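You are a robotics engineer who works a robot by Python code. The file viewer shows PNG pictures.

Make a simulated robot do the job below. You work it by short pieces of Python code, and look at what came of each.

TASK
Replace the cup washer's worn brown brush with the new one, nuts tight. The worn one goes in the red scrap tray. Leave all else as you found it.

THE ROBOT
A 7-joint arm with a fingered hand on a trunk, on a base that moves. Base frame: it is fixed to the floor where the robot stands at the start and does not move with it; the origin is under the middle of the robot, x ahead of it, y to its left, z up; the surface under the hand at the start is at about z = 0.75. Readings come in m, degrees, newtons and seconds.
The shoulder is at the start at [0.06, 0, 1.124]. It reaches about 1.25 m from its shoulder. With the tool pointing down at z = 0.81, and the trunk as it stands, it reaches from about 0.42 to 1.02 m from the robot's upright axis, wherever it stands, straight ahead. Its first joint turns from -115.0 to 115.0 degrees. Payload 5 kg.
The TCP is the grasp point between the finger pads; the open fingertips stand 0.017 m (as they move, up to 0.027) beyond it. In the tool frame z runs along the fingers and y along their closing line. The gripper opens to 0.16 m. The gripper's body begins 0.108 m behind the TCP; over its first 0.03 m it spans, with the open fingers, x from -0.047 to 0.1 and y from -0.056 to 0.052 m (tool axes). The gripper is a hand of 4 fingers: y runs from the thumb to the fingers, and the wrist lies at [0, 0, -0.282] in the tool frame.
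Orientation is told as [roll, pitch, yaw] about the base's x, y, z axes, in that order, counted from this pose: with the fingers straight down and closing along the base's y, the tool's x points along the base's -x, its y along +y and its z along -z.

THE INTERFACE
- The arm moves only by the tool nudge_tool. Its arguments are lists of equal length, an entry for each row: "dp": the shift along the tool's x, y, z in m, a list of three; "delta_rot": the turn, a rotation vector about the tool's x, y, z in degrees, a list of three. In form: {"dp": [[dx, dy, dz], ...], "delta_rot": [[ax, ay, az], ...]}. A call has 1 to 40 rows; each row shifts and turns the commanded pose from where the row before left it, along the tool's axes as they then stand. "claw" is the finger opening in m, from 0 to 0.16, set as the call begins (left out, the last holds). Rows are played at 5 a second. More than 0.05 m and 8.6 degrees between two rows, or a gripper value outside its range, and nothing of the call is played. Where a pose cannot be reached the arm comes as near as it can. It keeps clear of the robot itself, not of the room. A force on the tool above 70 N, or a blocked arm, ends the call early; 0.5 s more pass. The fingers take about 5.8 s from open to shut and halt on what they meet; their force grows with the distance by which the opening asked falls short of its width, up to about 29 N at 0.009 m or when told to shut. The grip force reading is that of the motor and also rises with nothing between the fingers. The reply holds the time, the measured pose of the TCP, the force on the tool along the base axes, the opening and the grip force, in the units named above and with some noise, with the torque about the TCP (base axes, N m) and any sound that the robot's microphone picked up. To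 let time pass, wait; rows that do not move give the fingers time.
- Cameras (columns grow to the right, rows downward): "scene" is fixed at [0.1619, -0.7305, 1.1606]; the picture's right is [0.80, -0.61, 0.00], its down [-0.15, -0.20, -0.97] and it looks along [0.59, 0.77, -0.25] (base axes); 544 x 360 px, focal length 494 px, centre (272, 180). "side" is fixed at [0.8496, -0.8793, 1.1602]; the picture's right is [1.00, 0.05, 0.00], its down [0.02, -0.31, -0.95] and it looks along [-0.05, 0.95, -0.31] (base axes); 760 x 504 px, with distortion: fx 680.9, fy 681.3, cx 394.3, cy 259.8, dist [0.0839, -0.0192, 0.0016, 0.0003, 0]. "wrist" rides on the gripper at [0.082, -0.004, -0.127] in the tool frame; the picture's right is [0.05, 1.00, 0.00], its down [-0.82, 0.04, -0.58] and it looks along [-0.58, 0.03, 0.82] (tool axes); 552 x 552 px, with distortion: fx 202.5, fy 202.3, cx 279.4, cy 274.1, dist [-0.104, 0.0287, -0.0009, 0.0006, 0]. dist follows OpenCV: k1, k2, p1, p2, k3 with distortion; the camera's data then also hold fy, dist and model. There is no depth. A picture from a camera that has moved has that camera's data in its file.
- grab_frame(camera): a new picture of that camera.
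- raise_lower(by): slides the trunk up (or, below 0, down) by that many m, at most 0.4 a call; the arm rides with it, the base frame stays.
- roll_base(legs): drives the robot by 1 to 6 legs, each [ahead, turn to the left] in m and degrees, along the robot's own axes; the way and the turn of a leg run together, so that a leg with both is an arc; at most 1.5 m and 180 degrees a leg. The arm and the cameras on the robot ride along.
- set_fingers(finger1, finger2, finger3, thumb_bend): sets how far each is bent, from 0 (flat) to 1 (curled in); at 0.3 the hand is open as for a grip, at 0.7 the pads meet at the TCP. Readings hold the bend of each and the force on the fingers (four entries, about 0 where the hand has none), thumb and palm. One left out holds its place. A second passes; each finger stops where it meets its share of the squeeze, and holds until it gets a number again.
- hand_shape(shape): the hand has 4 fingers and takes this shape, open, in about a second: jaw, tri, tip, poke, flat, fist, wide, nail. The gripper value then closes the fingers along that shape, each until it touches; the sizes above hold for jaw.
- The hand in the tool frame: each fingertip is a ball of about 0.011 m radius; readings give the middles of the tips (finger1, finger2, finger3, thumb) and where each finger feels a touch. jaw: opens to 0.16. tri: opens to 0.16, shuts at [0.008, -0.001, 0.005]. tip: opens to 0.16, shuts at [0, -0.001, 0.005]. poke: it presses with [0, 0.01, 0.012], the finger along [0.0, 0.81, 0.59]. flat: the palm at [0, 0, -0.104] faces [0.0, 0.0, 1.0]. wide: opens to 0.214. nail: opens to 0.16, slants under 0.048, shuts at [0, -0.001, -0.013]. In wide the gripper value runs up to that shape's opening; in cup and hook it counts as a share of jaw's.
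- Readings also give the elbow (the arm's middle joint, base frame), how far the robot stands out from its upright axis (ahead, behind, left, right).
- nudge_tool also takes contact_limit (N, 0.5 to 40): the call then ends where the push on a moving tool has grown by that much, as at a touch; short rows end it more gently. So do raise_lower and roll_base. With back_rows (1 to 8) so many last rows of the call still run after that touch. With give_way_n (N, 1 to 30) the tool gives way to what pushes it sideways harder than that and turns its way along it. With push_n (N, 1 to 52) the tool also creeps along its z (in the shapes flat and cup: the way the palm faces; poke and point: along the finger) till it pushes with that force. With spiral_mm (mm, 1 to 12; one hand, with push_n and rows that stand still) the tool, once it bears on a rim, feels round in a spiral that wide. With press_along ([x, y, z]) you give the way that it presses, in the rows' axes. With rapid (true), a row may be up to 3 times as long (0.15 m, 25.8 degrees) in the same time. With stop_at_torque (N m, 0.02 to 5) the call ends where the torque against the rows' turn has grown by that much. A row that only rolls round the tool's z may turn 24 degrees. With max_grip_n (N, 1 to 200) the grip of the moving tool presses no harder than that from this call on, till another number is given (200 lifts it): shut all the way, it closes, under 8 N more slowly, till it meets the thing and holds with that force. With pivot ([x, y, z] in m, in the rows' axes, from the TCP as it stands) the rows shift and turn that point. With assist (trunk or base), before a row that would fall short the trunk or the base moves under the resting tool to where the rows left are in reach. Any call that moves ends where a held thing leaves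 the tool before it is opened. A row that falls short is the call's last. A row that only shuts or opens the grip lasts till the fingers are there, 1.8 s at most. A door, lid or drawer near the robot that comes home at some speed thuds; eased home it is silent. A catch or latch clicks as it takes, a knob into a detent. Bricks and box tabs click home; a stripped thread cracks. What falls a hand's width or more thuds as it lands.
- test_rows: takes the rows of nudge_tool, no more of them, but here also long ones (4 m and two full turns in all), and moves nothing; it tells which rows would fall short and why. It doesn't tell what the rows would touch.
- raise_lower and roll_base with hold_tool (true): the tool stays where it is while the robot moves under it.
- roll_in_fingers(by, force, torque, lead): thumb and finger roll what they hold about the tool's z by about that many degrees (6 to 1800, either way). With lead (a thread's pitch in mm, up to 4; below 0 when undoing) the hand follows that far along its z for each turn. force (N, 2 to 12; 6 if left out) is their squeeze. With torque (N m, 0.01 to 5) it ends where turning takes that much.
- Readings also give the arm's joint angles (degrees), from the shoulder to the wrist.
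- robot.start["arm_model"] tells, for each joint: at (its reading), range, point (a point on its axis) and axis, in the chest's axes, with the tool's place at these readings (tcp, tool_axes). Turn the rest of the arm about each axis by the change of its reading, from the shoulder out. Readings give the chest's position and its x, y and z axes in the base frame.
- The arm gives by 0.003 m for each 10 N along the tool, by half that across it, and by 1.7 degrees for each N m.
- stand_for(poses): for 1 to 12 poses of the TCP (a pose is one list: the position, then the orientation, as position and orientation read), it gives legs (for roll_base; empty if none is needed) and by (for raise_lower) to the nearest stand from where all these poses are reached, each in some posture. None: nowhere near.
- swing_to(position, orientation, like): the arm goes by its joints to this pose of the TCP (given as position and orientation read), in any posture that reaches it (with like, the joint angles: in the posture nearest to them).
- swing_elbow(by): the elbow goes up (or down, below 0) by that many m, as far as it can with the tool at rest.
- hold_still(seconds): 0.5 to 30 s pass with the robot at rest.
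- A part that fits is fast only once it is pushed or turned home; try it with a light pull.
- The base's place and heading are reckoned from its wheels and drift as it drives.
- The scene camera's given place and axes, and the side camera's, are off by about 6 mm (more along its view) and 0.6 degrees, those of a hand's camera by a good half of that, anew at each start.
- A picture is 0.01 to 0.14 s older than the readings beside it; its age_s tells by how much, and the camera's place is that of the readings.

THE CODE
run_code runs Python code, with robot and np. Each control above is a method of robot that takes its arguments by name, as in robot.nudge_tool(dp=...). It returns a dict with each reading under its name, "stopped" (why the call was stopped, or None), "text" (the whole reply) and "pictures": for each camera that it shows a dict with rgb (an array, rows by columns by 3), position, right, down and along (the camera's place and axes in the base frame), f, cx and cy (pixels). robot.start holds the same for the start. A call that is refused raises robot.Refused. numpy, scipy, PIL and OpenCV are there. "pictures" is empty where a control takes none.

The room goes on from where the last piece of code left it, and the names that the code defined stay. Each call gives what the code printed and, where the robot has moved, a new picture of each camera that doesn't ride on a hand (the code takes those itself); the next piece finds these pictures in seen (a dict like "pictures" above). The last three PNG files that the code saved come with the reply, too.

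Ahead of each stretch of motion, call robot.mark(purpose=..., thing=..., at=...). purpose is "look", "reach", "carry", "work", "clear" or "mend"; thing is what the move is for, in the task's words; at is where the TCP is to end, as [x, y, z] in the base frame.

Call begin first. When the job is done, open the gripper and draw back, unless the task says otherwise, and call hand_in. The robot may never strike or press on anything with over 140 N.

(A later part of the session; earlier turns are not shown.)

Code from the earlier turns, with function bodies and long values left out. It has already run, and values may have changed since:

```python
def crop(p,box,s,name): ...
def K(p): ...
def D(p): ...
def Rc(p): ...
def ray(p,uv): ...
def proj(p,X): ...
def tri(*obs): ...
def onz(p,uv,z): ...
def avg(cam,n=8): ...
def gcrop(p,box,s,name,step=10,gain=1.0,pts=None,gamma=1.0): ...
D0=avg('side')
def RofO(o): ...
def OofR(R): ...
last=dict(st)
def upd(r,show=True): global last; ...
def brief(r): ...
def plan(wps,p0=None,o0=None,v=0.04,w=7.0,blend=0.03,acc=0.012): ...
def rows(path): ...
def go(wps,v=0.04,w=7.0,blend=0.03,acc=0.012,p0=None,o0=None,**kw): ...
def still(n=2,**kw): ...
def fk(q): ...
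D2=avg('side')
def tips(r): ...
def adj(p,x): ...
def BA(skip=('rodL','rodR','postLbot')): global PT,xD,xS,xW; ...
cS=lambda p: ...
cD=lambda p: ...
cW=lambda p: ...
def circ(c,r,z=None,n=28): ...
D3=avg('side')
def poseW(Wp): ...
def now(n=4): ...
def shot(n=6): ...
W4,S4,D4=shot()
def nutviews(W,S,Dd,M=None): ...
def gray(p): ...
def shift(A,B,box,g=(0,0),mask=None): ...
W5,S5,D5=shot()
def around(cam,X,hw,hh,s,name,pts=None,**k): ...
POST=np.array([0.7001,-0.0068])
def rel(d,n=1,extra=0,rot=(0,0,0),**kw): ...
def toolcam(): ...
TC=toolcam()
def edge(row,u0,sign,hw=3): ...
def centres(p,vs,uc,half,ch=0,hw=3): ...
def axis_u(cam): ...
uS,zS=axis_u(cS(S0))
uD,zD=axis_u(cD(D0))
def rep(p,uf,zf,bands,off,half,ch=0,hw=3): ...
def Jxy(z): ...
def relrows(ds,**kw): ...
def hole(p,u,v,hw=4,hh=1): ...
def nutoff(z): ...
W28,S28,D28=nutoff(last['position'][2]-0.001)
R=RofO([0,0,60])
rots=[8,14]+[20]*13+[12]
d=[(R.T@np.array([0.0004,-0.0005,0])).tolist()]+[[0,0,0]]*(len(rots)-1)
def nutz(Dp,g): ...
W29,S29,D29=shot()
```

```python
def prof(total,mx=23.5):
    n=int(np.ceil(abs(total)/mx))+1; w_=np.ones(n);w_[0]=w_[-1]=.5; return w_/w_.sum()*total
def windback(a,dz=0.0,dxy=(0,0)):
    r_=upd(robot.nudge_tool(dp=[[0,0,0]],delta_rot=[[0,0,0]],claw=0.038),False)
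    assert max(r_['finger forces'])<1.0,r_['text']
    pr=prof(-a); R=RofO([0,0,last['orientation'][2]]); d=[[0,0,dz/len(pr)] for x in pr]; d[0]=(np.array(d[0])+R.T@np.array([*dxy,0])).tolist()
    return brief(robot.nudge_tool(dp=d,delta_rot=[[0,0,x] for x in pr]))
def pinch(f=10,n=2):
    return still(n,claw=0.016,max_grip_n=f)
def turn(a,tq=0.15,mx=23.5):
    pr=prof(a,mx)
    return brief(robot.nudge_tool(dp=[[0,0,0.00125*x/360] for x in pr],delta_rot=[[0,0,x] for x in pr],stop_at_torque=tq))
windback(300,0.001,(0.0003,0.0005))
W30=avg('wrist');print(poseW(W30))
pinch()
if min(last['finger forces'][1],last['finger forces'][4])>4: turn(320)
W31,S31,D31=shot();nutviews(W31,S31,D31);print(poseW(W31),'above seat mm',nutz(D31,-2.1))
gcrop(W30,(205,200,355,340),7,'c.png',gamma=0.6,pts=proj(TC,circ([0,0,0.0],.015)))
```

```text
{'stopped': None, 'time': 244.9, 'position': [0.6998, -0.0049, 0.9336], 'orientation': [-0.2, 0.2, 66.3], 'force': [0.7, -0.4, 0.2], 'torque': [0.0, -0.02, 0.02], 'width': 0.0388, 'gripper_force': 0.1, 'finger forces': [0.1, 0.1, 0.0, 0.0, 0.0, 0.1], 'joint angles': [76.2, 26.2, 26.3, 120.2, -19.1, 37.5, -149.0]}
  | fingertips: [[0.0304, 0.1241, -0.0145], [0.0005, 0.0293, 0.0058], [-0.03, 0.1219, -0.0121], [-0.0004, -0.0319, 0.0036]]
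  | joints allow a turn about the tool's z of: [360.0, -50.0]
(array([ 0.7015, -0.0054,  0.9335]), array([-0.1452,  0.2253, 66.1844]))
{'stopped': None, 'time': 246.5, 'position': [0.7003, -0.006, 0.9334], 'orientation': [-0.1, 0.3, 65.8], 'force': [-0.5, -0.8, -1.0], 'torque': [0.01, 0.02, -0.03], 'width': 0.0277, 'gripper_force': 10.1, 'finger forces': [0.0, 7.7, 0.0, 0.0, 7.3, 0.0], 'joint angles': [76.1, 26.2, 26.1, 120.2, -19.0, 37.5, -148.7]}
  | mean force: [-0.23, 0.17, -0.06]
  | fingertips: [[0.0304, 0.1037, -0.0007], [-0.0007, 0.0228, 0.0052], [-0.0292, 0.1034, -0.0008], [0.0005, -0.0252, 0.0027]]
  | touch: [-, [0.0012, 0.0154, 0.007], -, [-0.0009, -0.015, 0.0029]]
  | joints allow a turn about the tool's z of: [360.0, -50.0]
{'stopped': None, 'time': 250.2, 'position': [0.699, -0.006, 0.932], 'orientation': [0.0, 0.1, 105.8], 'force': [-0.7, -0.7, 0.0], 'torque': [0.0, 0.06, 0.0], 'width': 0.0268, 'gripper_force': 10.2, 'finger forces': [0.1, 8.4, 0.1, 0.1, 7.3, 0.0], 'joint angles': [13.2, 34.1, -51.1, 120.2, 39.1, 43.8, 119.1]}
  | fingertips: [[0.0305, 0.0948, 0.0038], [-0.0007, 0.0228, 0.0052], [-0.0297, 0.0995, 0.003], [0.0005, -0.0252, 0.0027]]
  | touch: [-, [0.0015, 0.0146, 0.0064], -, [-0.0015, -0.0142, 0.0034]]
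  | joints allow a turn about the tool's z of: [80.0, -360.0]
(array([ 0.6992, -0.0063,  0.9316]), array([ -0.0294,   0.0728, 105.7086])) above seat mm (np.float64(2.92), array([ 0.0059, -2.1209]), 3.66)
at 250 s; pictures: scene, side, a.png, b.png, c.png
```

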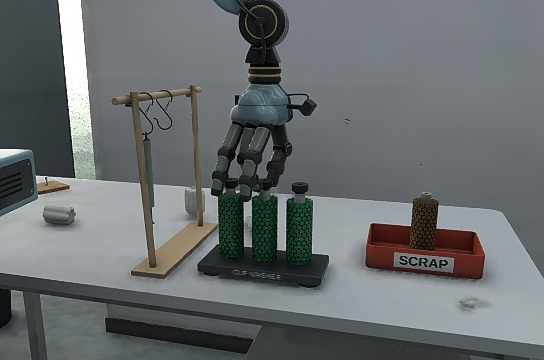

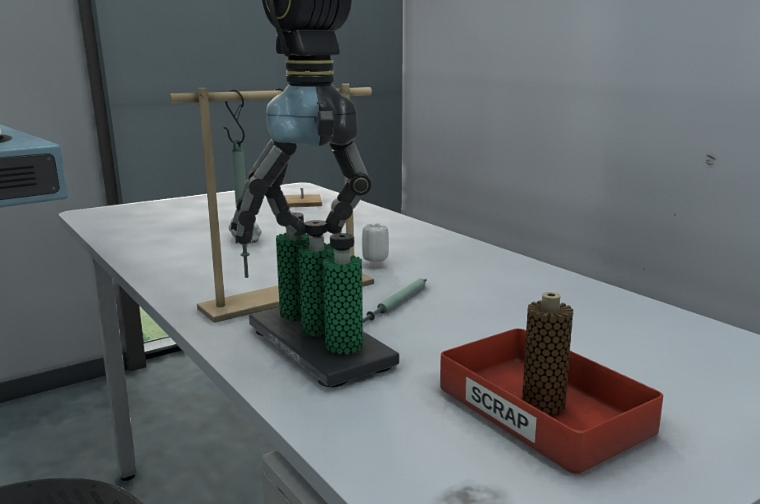

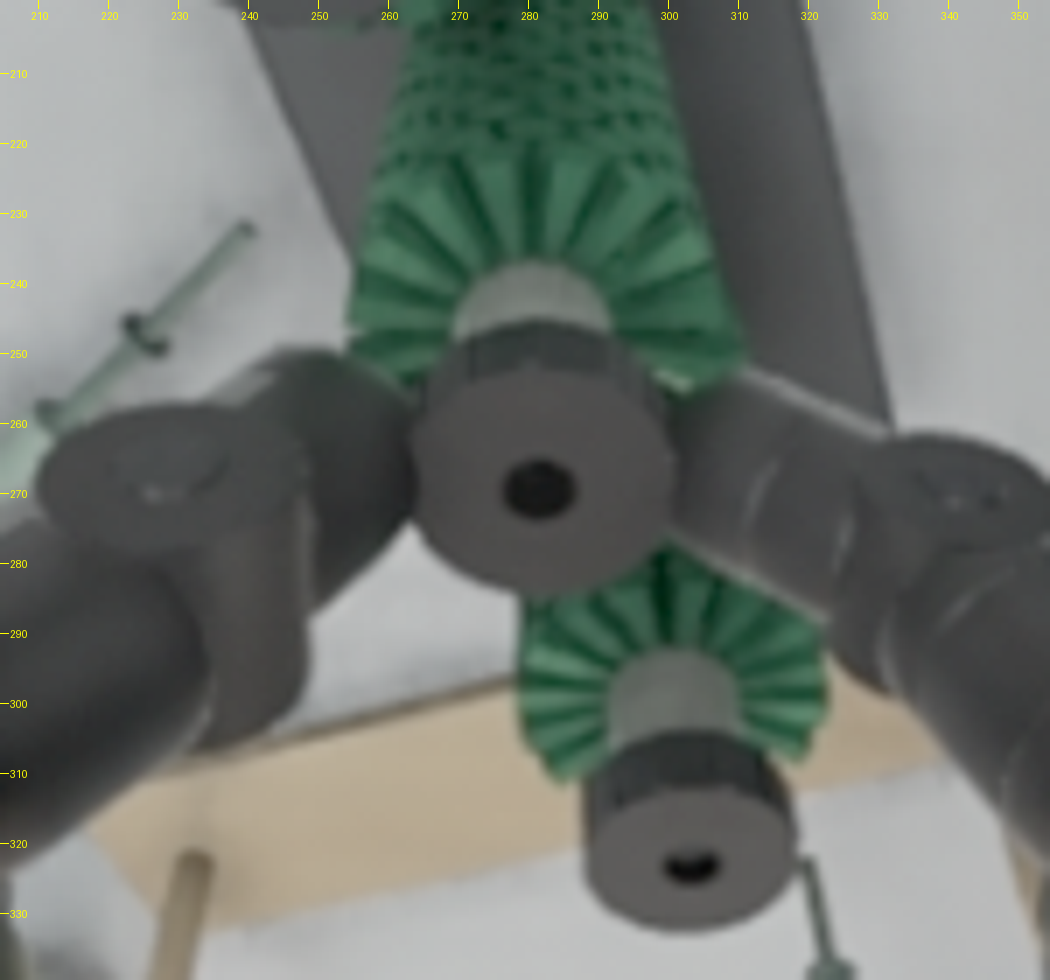

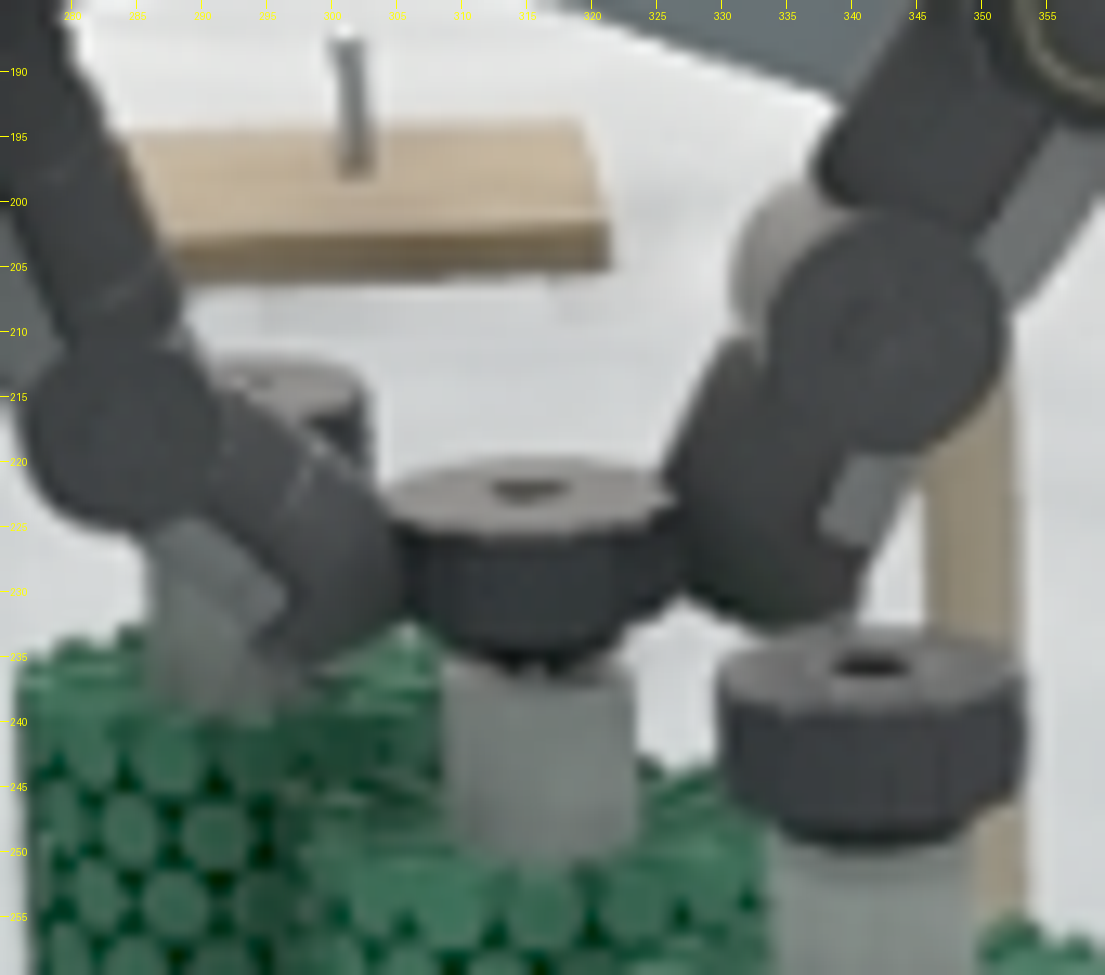

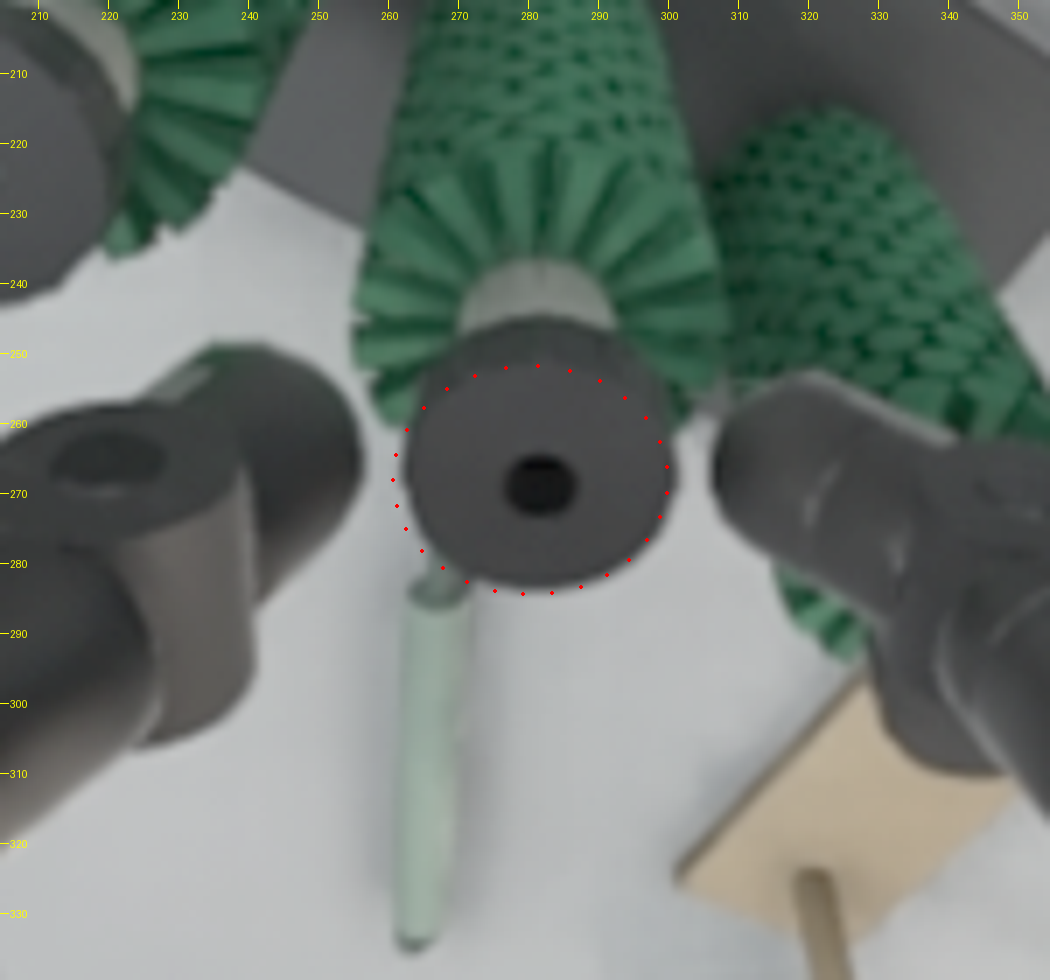

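```python
for g in(-1.3,-0.5):
    windback(320)
    pinch()
    if min(last['finger forces'][1],last['finger forces'][4])<4: break
    turn(320)
    W32,S32,D32=shot();print(poseW(W32),'above seat mm',nutz(D32,g))
    if last['stopped']: break
nutviews(W32,S32,D32)
print('base',shift(D2,D32,(310,360,400,390)))
```

```text
{'stopped': None, 'time': 255.5, 'position': [0.7002, -0.0063, 0.9327], 'orientation': [-0.3, 0.2, 66.4], 'force': [0.1, -0.1, -0.1], 'torque': [-0.04, -0.01, -0.01], 'width': 0.0379, 'gripper_force': 0.0, 'finger forces': [0.1, 0.1, 0.0, 0.0, 0.0, 0.0], 'joint angles': [76.3, 26.2, 26.4, 120.4, -19.4, 37.2, -148.9]}
  | fingertips: [[0.0293, 0.1252, -0.0149], [0.0004, 0.0292, 0.0051], [-0.0299, 0.124, -0.0148], [-0.0003, -0.0311, 0.0045]]
  | joints allow a turn about the tool's z of: [360.0, -50.0]
{'stopped': None, 'time': 256.9, 'position': [0.7017, -0.0071, 0.9313], 'orientation': [-0.3, 0.1, 66.0], 'force': [-0.5, 0.8, 0.7], 'torque': [0.05, 0.01, 0.0], 'width': 0.0263, 'gripper_force': 9.9, 'finger forces': [0.0, 8.6, 0.0, 0.0, 7.4, 0.0], 'joint angles': [76.3, 26.2, 26.3, 120.4, -19.3, 37.1, -148.7]}
  | mean force: [-0.48, 0.2, 0.19]
  | fingertips: [[0.029, 0.1083, -0.0019], [-0.0003, 0.0212, 0.0059], [-0.03, 0.1086, -0.0019], [-0.0001, -0.0249, 0.0027]]
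  | touch: [-, [0.0, 0.0142, 0.0052], -, [0.0, -0.0136, 0.0033]]
  | joints allow a turn about the tool's z of: [360.0, -50.0]
{'stopped': None, 'time': 260.5, 'position': [0.7004, -0.0057, 0.9309], 'orientation': [-0.3, -0.1, 105.9], 'force': [-0.3, -0.7, 0.4], 'torque': [0.03, 0.01, -0.01], 'width': 0.0262, 'gripper_force': 10.0, 'finger forces': [0.1, 9.0, 0.1, 0.0, 7.7, 0.0], 'joint angles': [13.4, 34.0, -50.9, 120.4, 39.4, 43.6, 118.8]}
  | fingertips: [[0.0302, 0.0944, 0.0036], [-0.0003, 0.0212, 0.0059], [-0.0299, 0.0949, 0.0036], [0.0005, -0.0239, 0.0029]]
  | touch: [-, [0.0007, 0.0154, 0.006], -, [-0.0004, -0.0136, 0.003]]
  | joints allow a turn about the tool's z of: [80.0, -360.0]
(array([ 0.6988, -0.0057,  0.9313]), array([ -0.2941,  -0.1068, 105.8534])) above seat mm (np.float64(1.8), array([ 0.0648, -1.311 ]), 4.14)
{'stopped': None, 'time': 265.8, 'position': [0.701, -0.0064, 0.9328], 'orientation': [0.0, 0.1, 66.2], 'force': [0.2, 0.2, 0.7], 'torque': [0.0, 0.01, 0.0], 'width': 0.0379, 'gripper_force': 0.0, 'finger forces': [0.0, 0.1, 0.0, 0.0, 0.1, 0.1], 'joint angles': [76.3, 26.2, 26.4, 120.3, -19.2, 37.4, -148.8]}
  | fingertips: [[0.0296, 0.1258, -0.0154], [0.0002, 0.0288, 0.0059], [-0.03, 0.1239, -0.0146], [0.0002, -0.0306, 0.0047]]
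  | joints allow a turn about the tool's z of: [360.0, -50.0]
{'stopped': None, 'time': 267.4, 'position': [0.7008, -0.0066, 0.9323], 'orientation': [0.0, 0.1, 65.9], 'force': [-1.1, 0.2, 0.5], 'torque': [-0.03, 0.05, 0.06], 'width': 0.0255, 'gripper_force': 9.6, 'finger forces': [0.1, 8.7, 0.0, 0.0, 7.9, 0.0], 'joint angles': [76.3, 26.3, 26.3, 120.3, -19.2, 37.4, -148.6]}
  | mean force: [-0.31, 0.01, 0.21]
  | fingertips: [[0.0303, 0.1073, -0.0021], [-0.0006, 0.0226, 0.0053], [-0.0303, 0.108, -0.0032], [-0.0008, -0.0242, 0.0039]]
  | touch: [-, [0.0003, 0.0147, 0.0059], -, [0.0015, -0.0154, 0.0045]]
  | joints allow a turn about the tool's z of: [360.0, -50.0]
{'stopped': None, 'time': 271.0, 'position': [0.6998, -0.007, 0.9299], 'orientation': [-0.1, 0.1, 105.8], 'force': [-5.1, 0.1, 1.7], 'torque': [0.03, 0.07, 0.0], 'width': 0.0253, 'gripper_force': 9.7, 'finger forces': [0.0, 11.3, 0.1, 0.1, 6.9, 0.0], 'joint angles': [13.1, 34.3, -51.2, 120.3, 39.6, 43.6, 118.8]}
  | fingertips: [[0.0301, 0.0953, 0.0036], [-0.0006, 0.0226, 0.0053], [-0.0294, 0.0936, 0.0055], [-0.0003, -0.0243, 0.0023]]
  | touch: [-, [0.0, 0.0143, 0.006], -, [0.0014, -0.0132, 0.003]]
  | joints allow a turn about the tool's z of: [80.0, -360.0]
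(array([ 0.6997, -0.0045,  0.9309]), array([ -0.2688,   0.0498, 105.727 ])) above seat mm (np.float64(0.7), array([ 0.0214, -0.5077]), 3.73)
base (array([-0.0476,  0.0336]), 0.99)
at 271 s; pictures: scene, side, a.png, b.png, c.png
```

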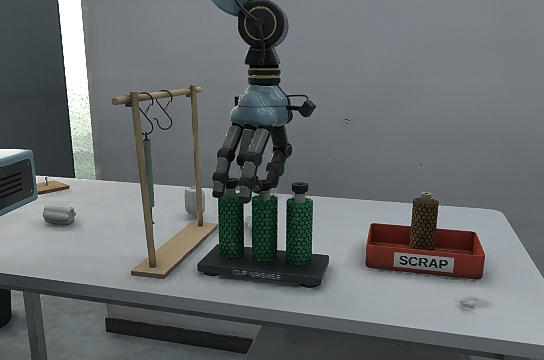

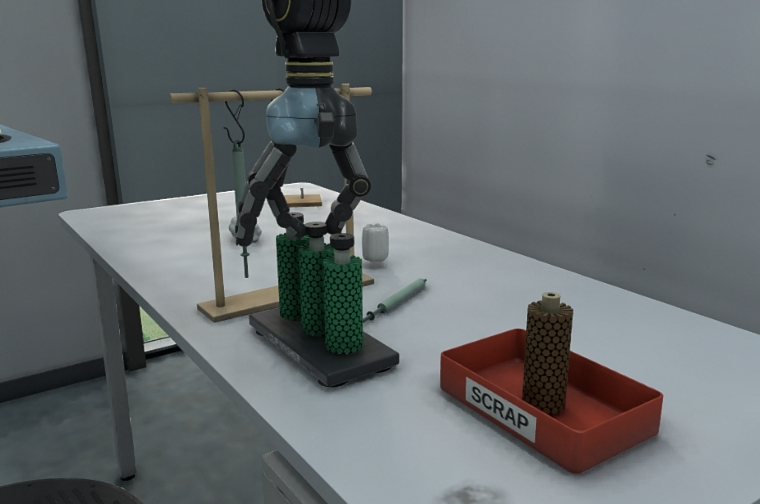

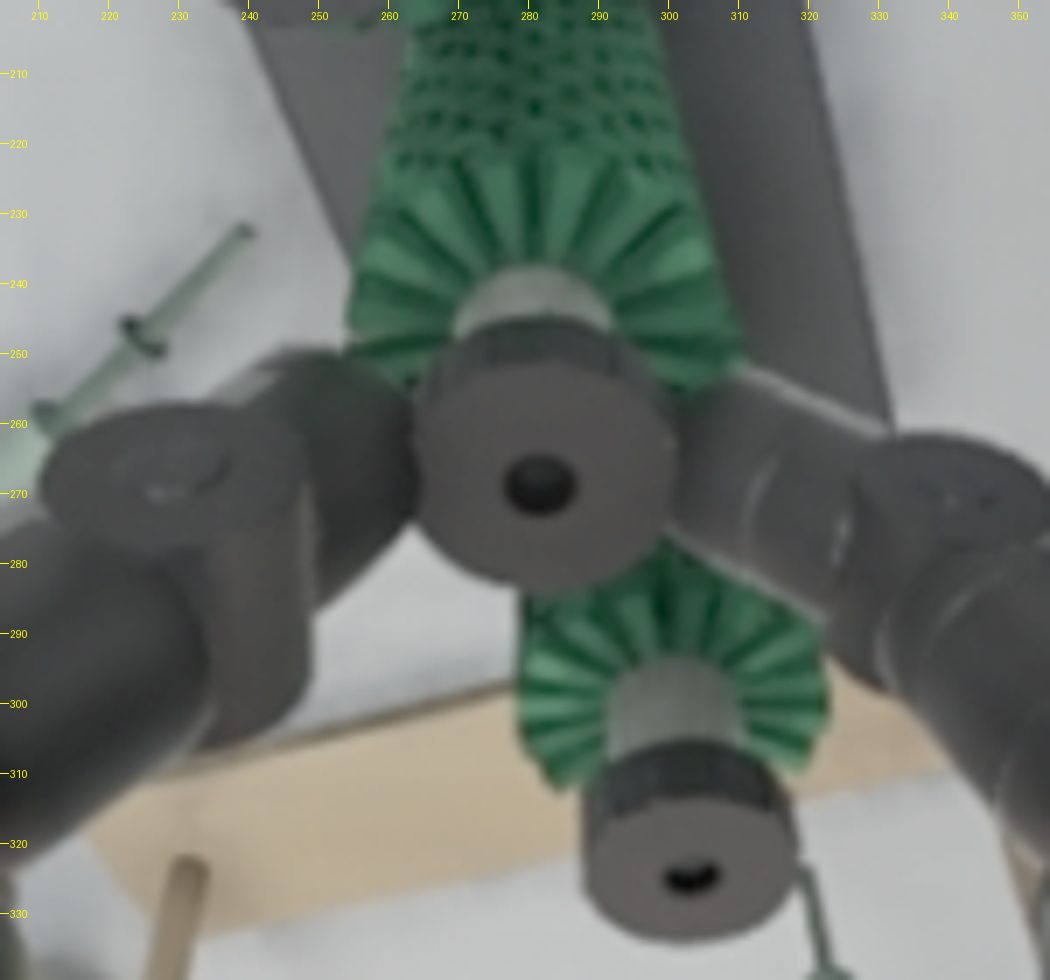

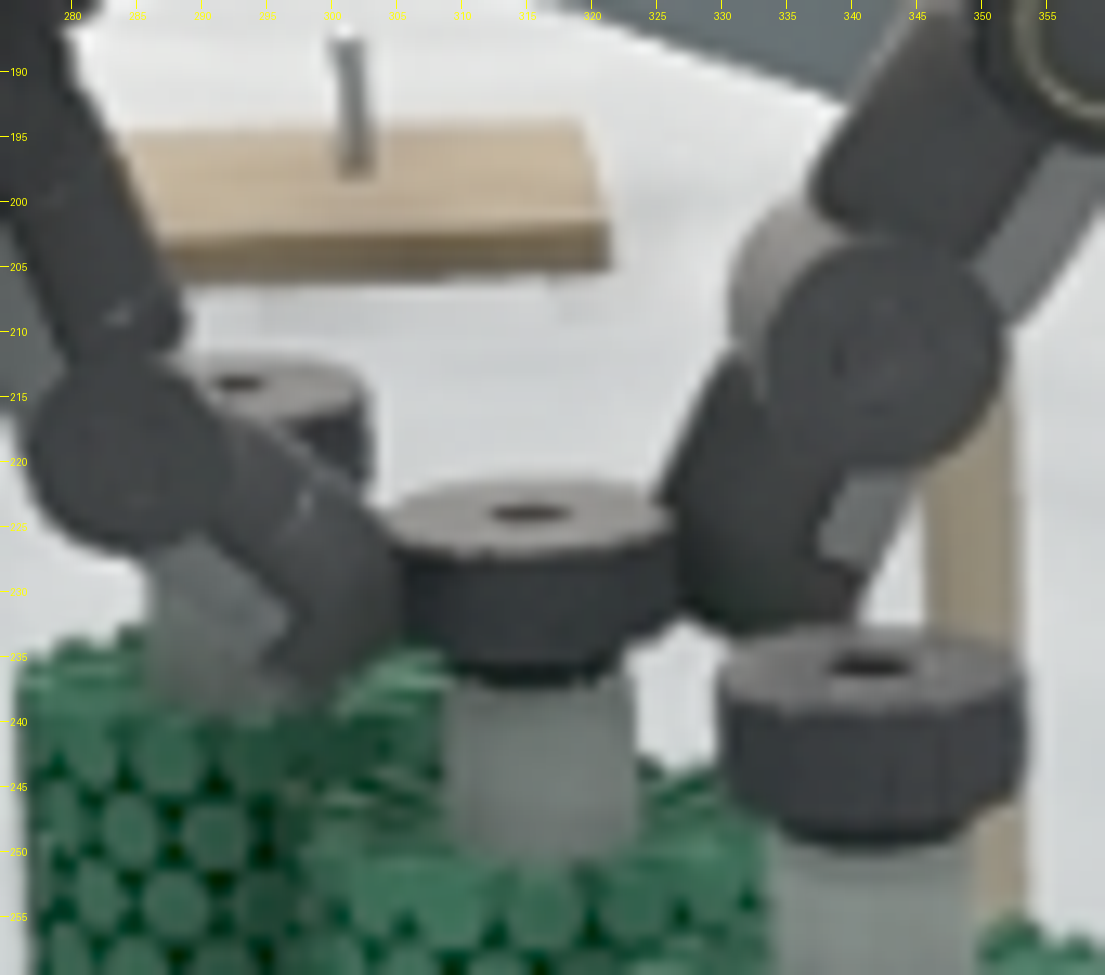

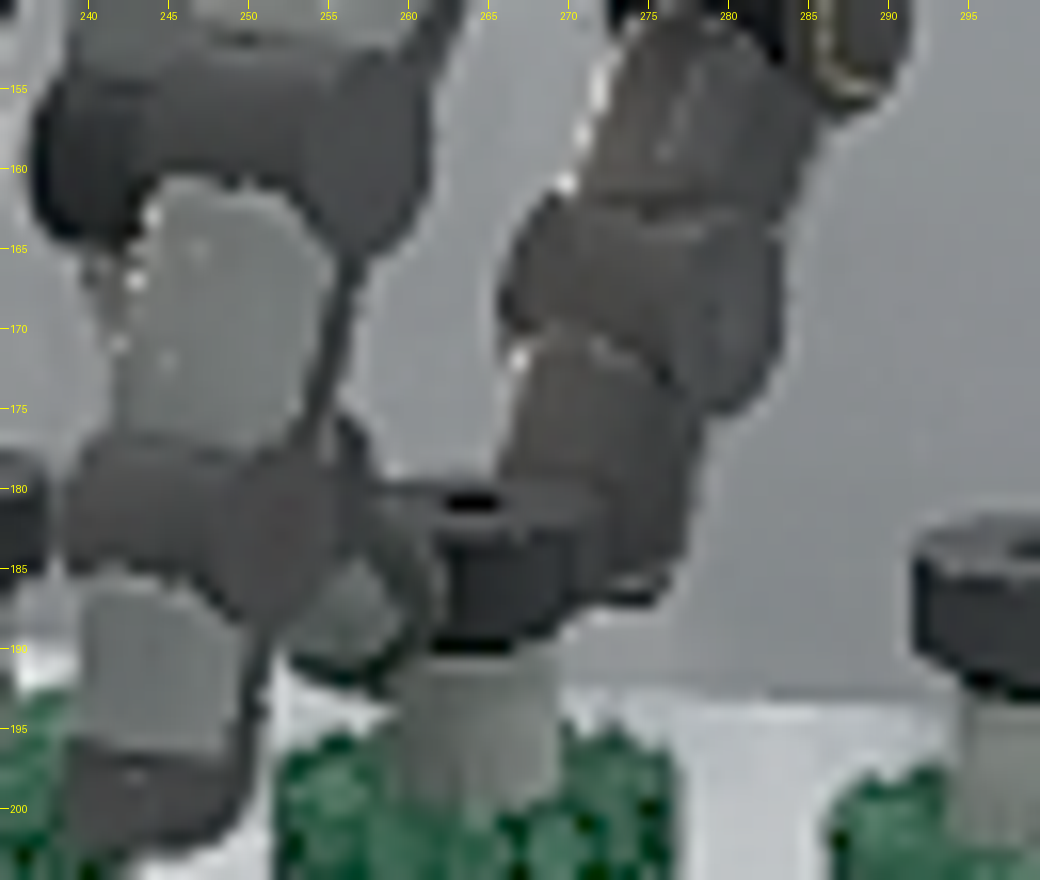

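```python
windback(300,0.0003,(-0.0005,0))
pinch(24)
y0=last['orientation'][2]
rots=[10,20,20,20,20,16,12,10,8,6]+[4]*22
brief(robot.nudge_tool(dp=[[0,0,0.00125*x/360] for x in rots],delta_rot=[[0,0,x] for x in rots],stop_at_torque=0.2))
print('turned',(y0-last['orientation'][2])%360)
W33,S33,D33=shot();print(poseW(W33),'above seat mm',nutz(D33,0));nutviews(W33,S33,D33)
```

```text
{'stopped': None, 'time': 276.4, 'position': [0.7011, -0.0074, 0.9296], 'orientation': [-0.2, -0.1, 46.6], 'force': [0.0, 0.1, 0.4], 'torque': [-0.02, -0.01, -0.03], 'width': 0.0391, 'gripper_force': 0.0, 'finger forces': [0.0, 0.1, 0.0, 0.1, 0.0, 0.0], 'joint angles': [72.7, 25.7, 21.8, 120.5, -15.9, 36.2, -132.4]}
  | fingertips: [[0.0299, 0.1249, -0.0149], [-0.0005, 0.0307, 0.0072], [-0.0309, 0.1239, -0.0151], [0.0007, -0.0325, 0.0034]]
  | joints allow a turn about the tool's z of: [360.0, -70.0]
{'stopped': None, 'time': 278.6, 'position': [0.7011, -0.0073, 0.9291], 'orientation': [-0.1, -0.1, 46.3], 'force': [-1.1, 1.1, 0.9], 'torque': [0.02, 0.09, -0.05], 'width': 0.0235, 'gripper_force': 23.3, 'finger forces': [0.0, 21.1, 0.1, 0.0, 20.8, 0.0], 'joint angles': [72.7, 25.8, 21.7, 120.4, -15.7, 36.3, -132.2]}
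  | mean force: [0.28, 0.19, 0.26]
  | fingertips: [[0.03, 0.0955, 0.0035], [-0.0001, 0.0227, 0.0056], [-0.0299, 0.0958, 0.0035], [-0.0002, -0.024, 0.0043]]
  | touch: [-, [0.0009, 0.0136, 0.006], -, [-0.001, -0.0151, 0.0046]]
  | joints allow a turn about the tool's z of: [360.0, -70.0]
{'stopped': None, 'time': 285.5, 'position': [0.6995, -0.0059, 0.9284], 'orientation': [0.2, 0.0, 176.3], 'force': [-0.9, 1.0, 0.8], 'torque': [-0.04, -0.02, 0.14], 'width': 0.0235, 'gripper_force': 24.0, 'finger forces': [0.1, 20.9, 0.1, 0.0, 20.4, 0.0], 'joint angles': [26.2, 28.3, -33.7, 120.4, 24.8, 38.0, 61.4]}
  | fingertips: [[0.03, 0.0955, 0.0035], [-0.0001, 0.0227, 0.0056], [-0.03, 0.0949, 0.0047], [-0.0002, -0.024, 0.0043]]
  | touch: [-, [0.0018, 0.0143, 0.0059], -, [-0.0006, -0.0139, 0.0037]]
  | joints allow a turn about the tool's z of: [150.0, -300.0]
turned 230.0
(array([ 0.6993, -0.0078,  0.929 ]), array([  0.199 ,   0.0821, 176.1215])) above seat mm (np.float64(2.41), array([10.4213, -1.7477]), 13.24)
at 285 s; pictures: scene, side, a.png, b.png, c.png
```

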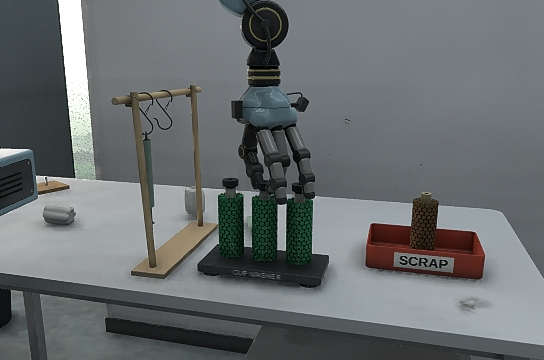

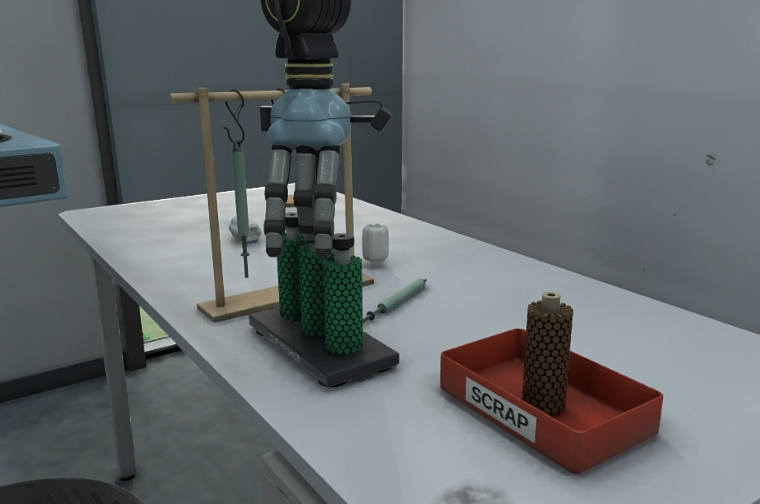

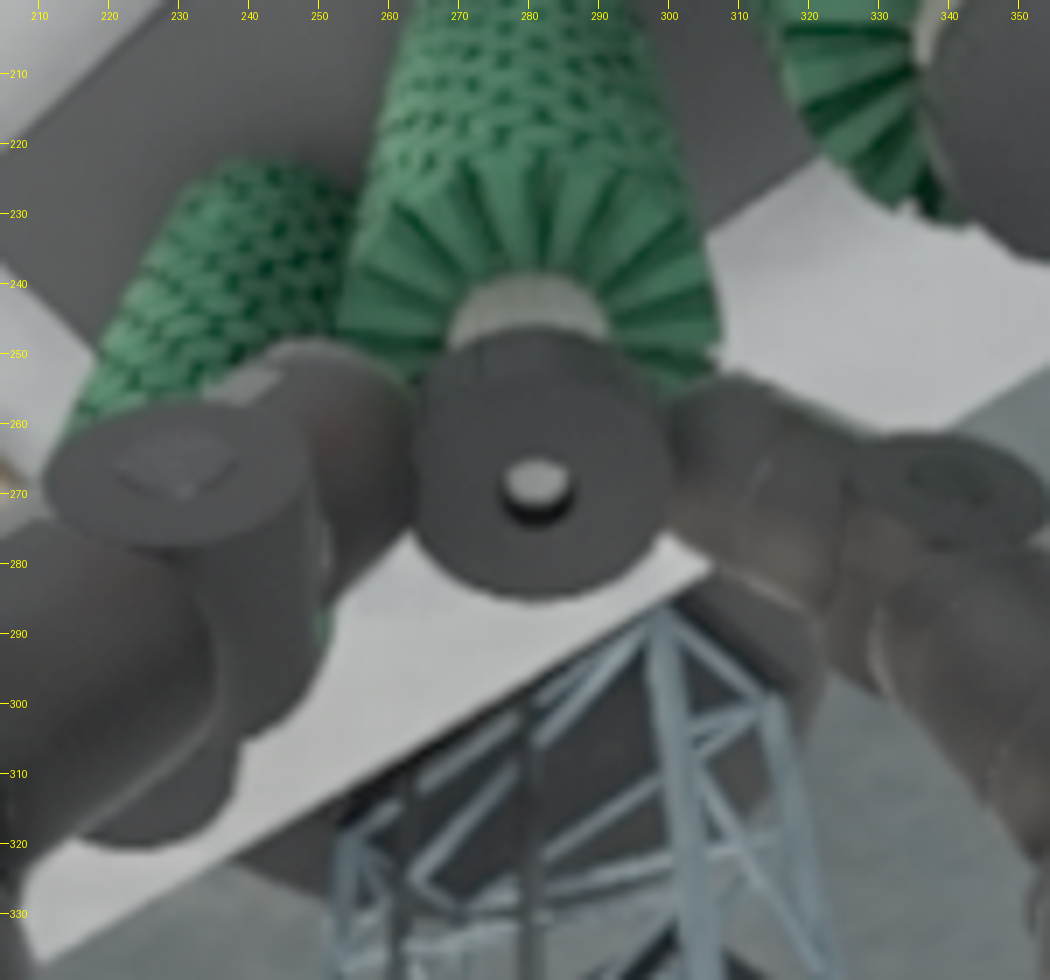

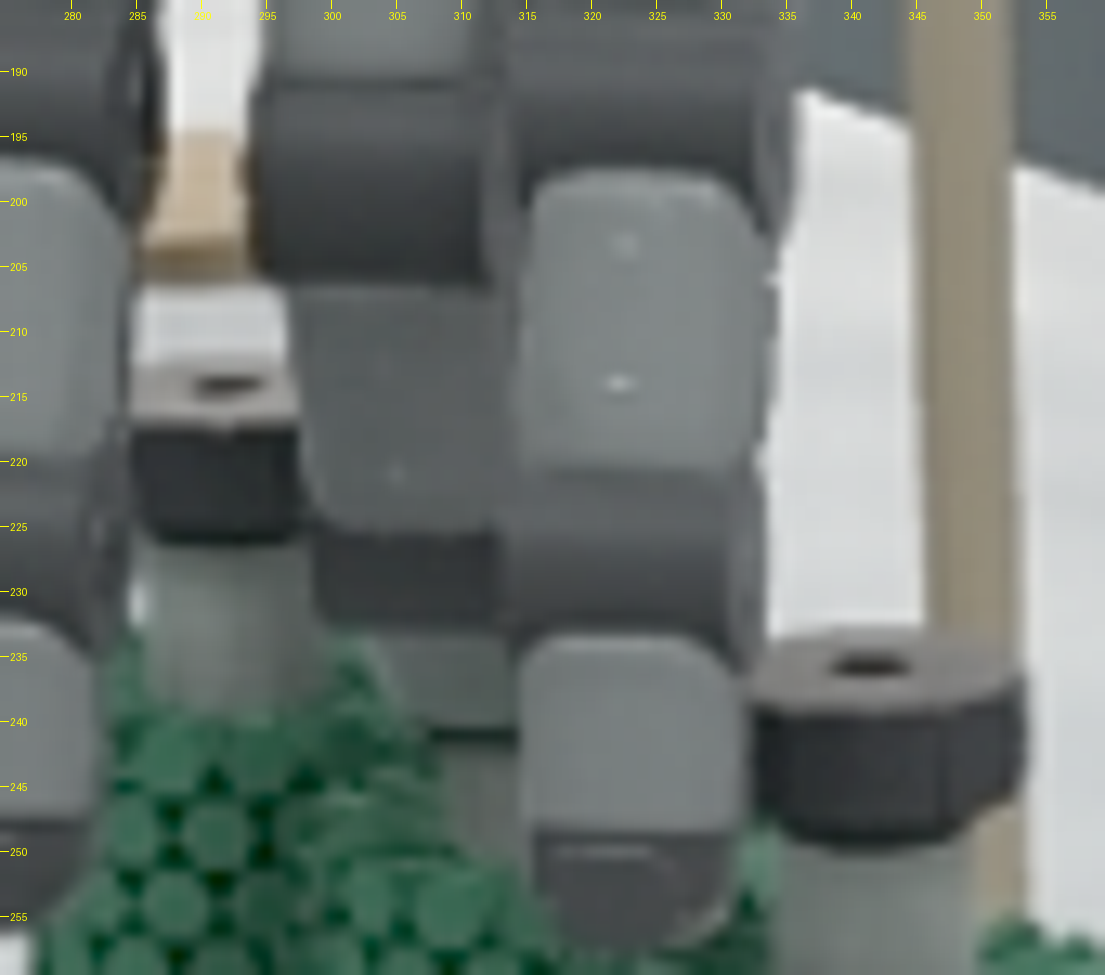

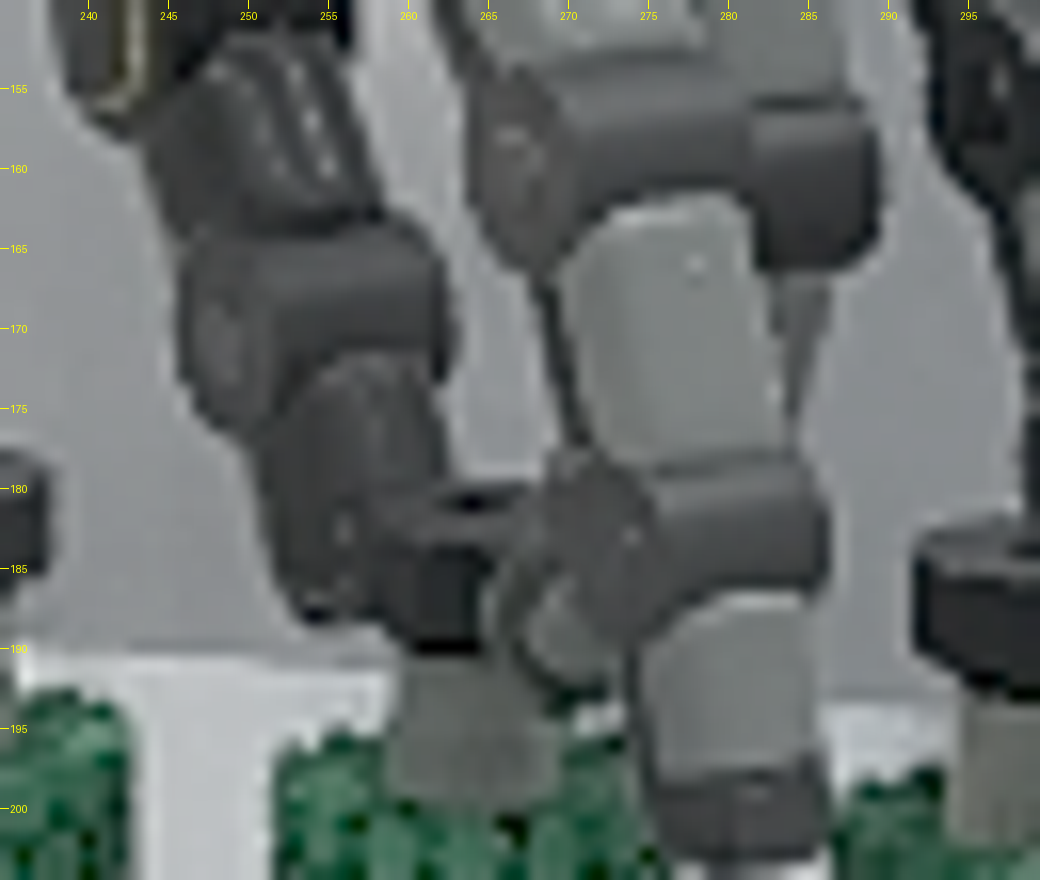

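```python
rots=[2]*15
brief(robot.nudge_tool(dp=[[0,0,0]]*len(rots),delta_rot=[[0,0,x] for x in rots],stop_at_torque=0.2))
print('turned',(y0-last['orientation'][2])%360)
W34,S34,D34=shot();nutviews(W34,S34,D34)
print('base',shift(D2,D34,(310,360,400,390)))
```

```text
{'stopped': None, 'time': 289.9, 'position': [0.6999, -0.0061, 0.9287], 'orientation': [0.0, 0.4, 146.6], 'force': [-0.5, 2.9, -0.5], 'torque': [-0.06, 0.03, 0.31], 'width': 0.0238, 'gripper_force': 23.7, 'finger forces': [0.1, 21.4, 0.0, 0.1, 22.6, 0.0], 'joint angles': [20.7, 30.3, -40.9, 120.5, 31.0, 39.5, 85.3]}
  | fingertips: [[0.03, 0.0955, 0.0035], [-0.0002, 0.0212, 0.0055], [-0.03, 0.0949, 0.0047], [-0.0002, -0.024, 0.0043]]
  | touch: [-, [0.0001, 0.0146, 0.0058], -, [0.0001, -0.0143, 0.0039]]
  | joints allow a turn about the tool's z of: [120.0, -330.0]
turned 259.7
base (array([-0.0323,  0.0222]), 1.39)
at 290 s; pictures: scene, side, a.png, b.png, c.png
```

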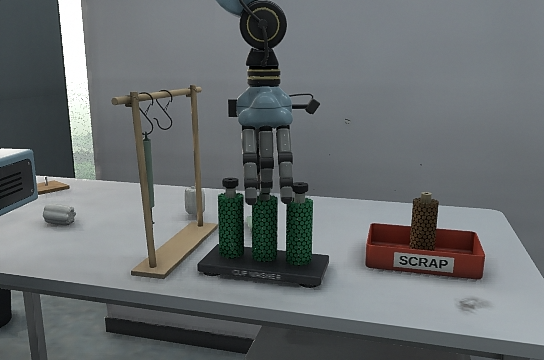

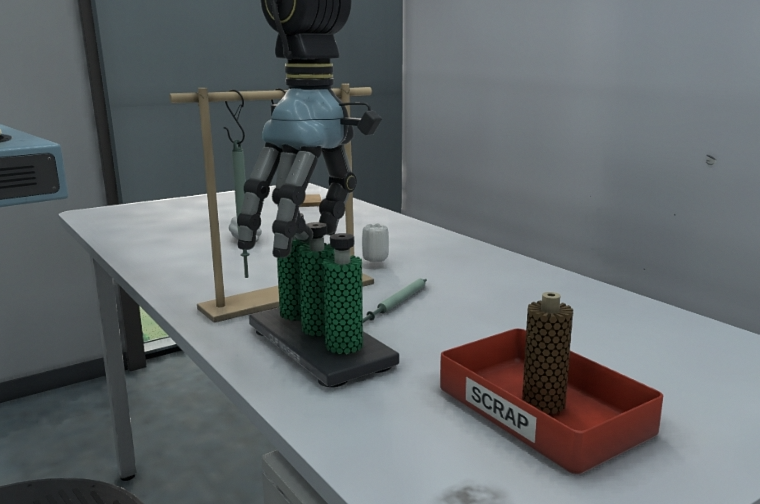

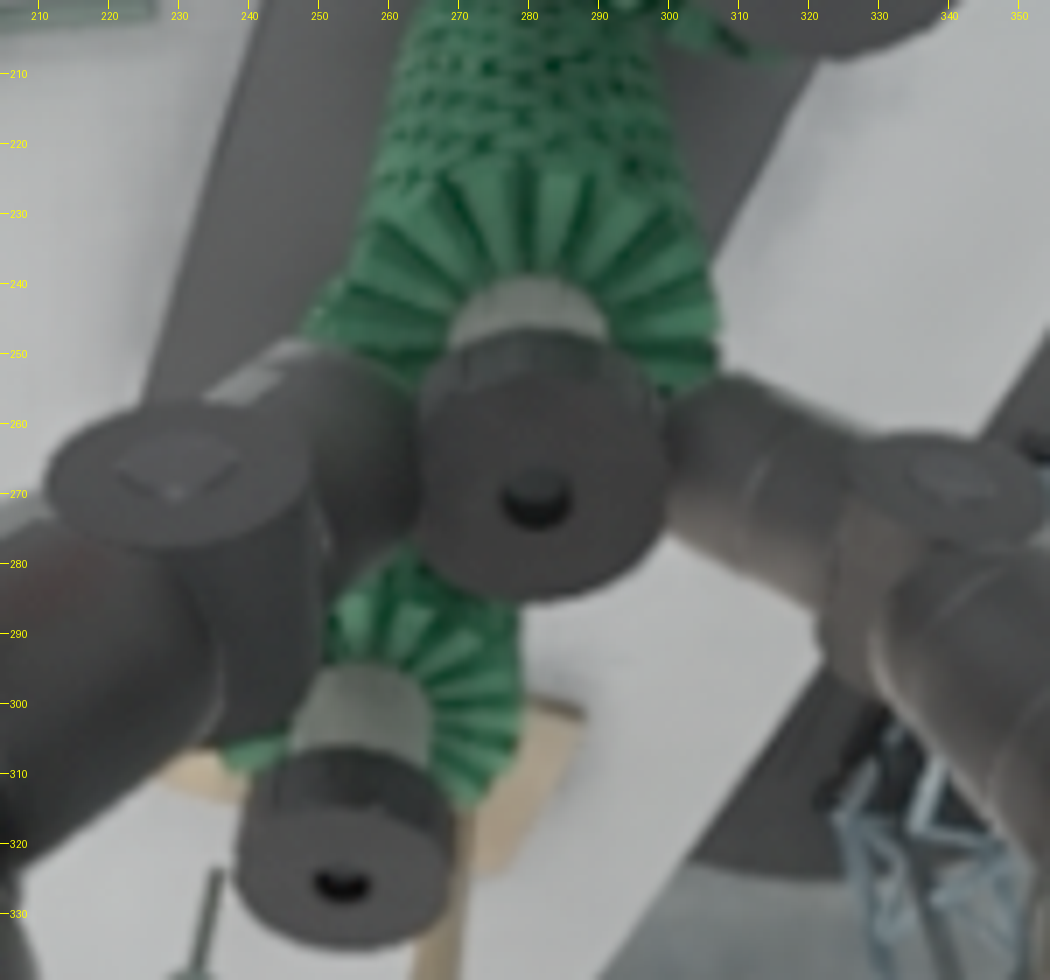

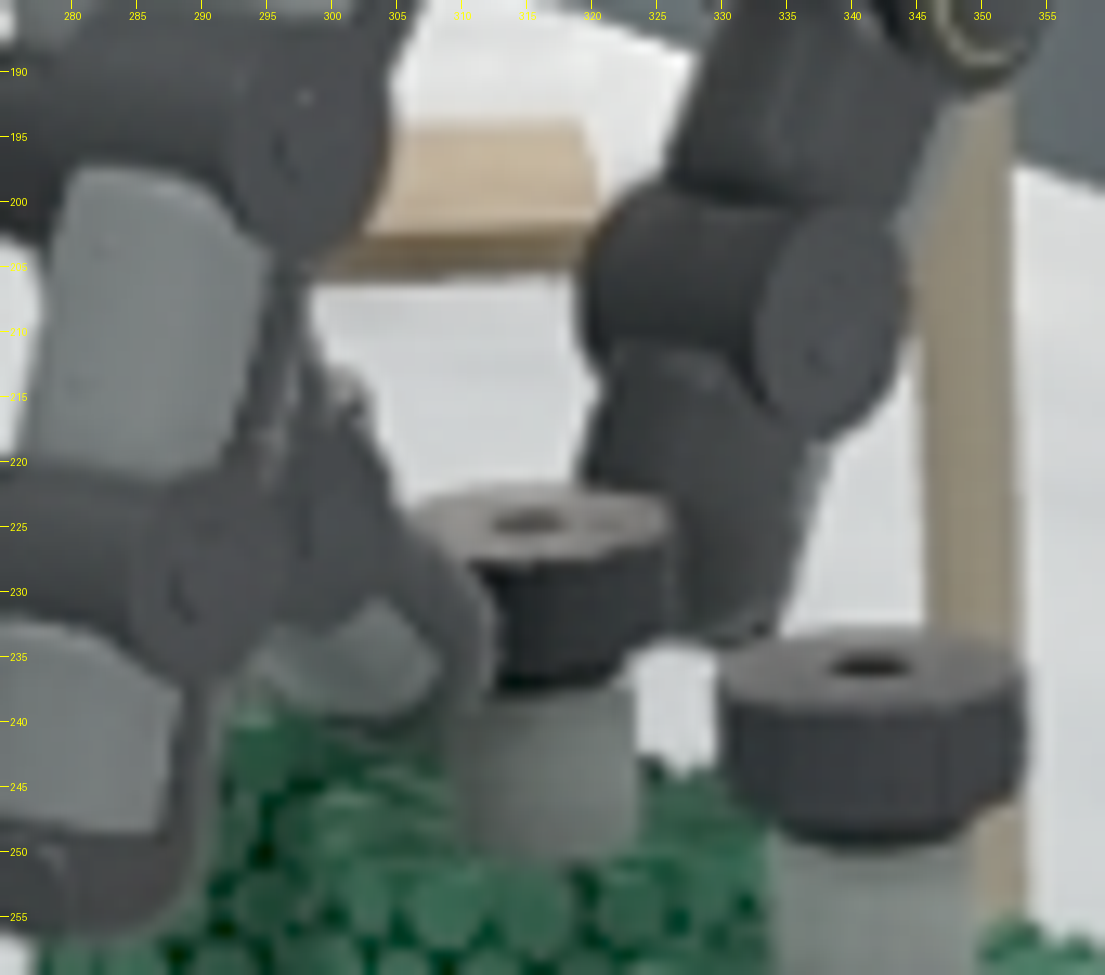

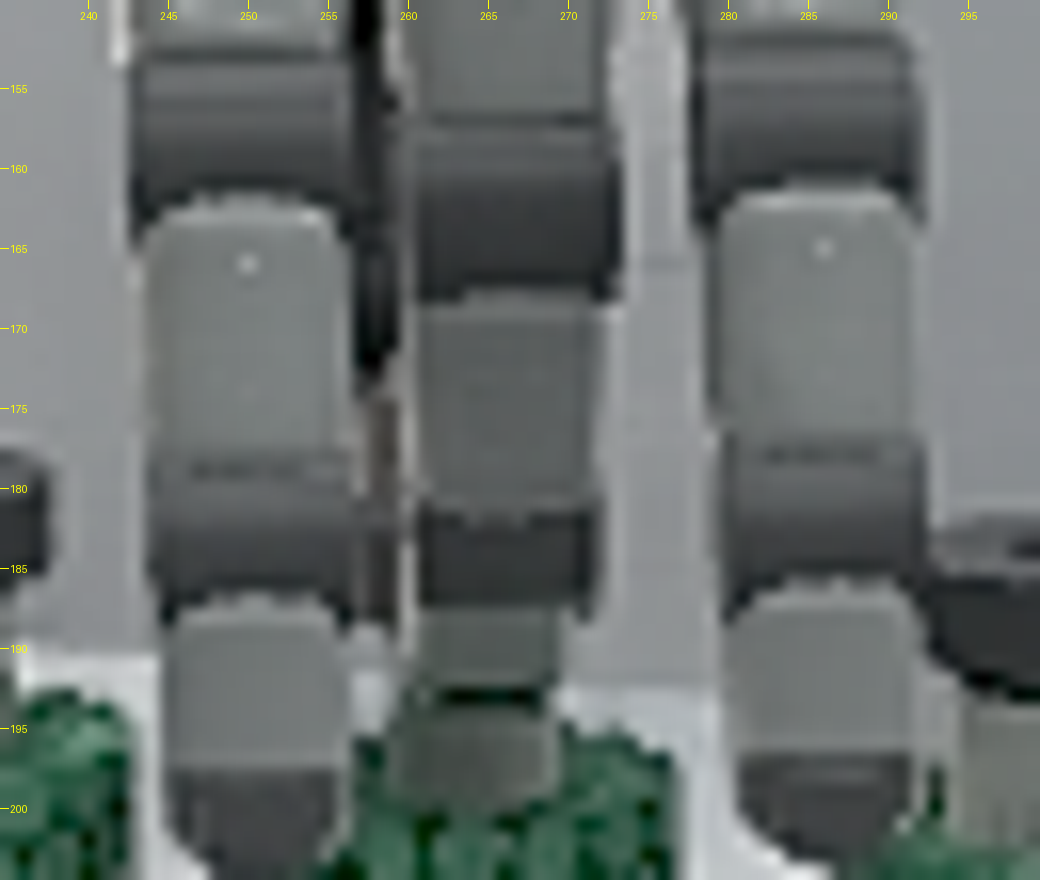

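```python
D34=avg('side',24)
for nm,A in(('D0',D0),('D2',D2),('D3',D3)):
    print(nm,'hole',shift(A,D34,(310,223,321,227),(0,0)),'front edge',shift(A,D34,(313,224,324,231),(0,0)),'bottom',shift(A,D34,(314,234,322,241),(0,0)))
print('check D0 v D2',shift(D0,D2,(310,223,321,227)),shift(D0,D3,(310,223,321,227)))
for nm,A,g in(('4',D4,-.9),('5',D5,-3.5),('28',D28,-3.6),('29',D29,-2.9),('31',D31,-2.1),('32',D32,-.5)):
    print(nm,shift(D2,A,(310,223,321,227),(0,g)),shift(D2,A,(311,224,321,231),(0,g)))
print(last['text'])
```

```text
D0 hole (array([-0.0409,  0.3639]), 6.38) front edge (array([-0.2921,  0.0893]), 7.61) bottom (array([-0.465, -0.101]), 3.51)
D2 hole (array([-0.0054,  0.3414]), 6.08) front edge (array([-0.2846,  0.1034]), 7.15) bottom (array([-0.4057, -0.0615]), 3.45)
D3 hole (array([0.0046, 0.3306]), 6.09) front edge (array([-0.2447,  0.1019]), 7.05) bottom (array([-0.2791, -0.1225]), 3.15)
check D0 v D2 (array([-0.0282,  0.0273]), 0.69) (array([-0.0442,  0.0399]), 0.78)
4 (array([ 0.0037, -0.9933]), 1.72) (array([ 0.0027, -0.9219]), 3.42)
5 (array([-0.2176, -3.6059]), 3.19) (array([-0.2476, -3.5682]), 3.49)
28 (array([-0.0957, -3.5496]), 3.11) (array([-0.1441, -3.678 ]), 4.79)
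29 (array([-0.0404, -2.9237]), 2.16) (array([-0.0354, -2.9476]), 3.51)
31 (array([-0.0661, -2.1579]), 3.06) (array([-0.0519, -2.1509]), 3.31)
32 (array([-0.0081, -0.4521]), 1.79) (array([-0.0141, -0.5674]), 3.25)
time: 289.9
position: [0.6999, -0.0061, 0.9287]
orientation: [0.0, 0.4, 146.6]
force: [-0.5, 2.9, -0.5]
torque: [-0.06, 0.03, 0.31]
width: 0.0238
gripper_force: 23.7
shape: tip
bend: [0.27, 0.65, 0.27, 0.64]
finger forces: [0.1, 21.4, 0.0, 0.1, 22.6, 0.0]
fingertips: [[0.03, 0.0955, 0.0035], [-0.0002, 0.0212, 0.0055], [-0.03, 0.0949, 0.0047], [-0.0002, -0.024, 0.0043]]
touch: [-, [0.0001, 0.0146, 0.0058], -, [0.0001, -0.0143, 0.0039]]
joint angles: [20.7, 30.3, -40.9, 120.5, 31.0, 39.5, 85.3]
elbow: [0.4304, 0.1779, 1.5405]
joints allow a turn about the tool's z of: [120.0, -330.0]
trunk travel left (down, up): [-0.48, 0.51]
robot x, y, heading: [0.1193, 0.0487, 44.3]
stands out: [0.459, 0.31, 0.35, 0.55]
chest position: [0.1182, 0.0479, 1.1256]
chest axes: [[0.7171, 0.697, -0.0001], [-0.697, 0.7171, 0.0002], [0.0002, 0.0, 1.0]]
at 290 s; pictures: none, as the robot has not moved
```

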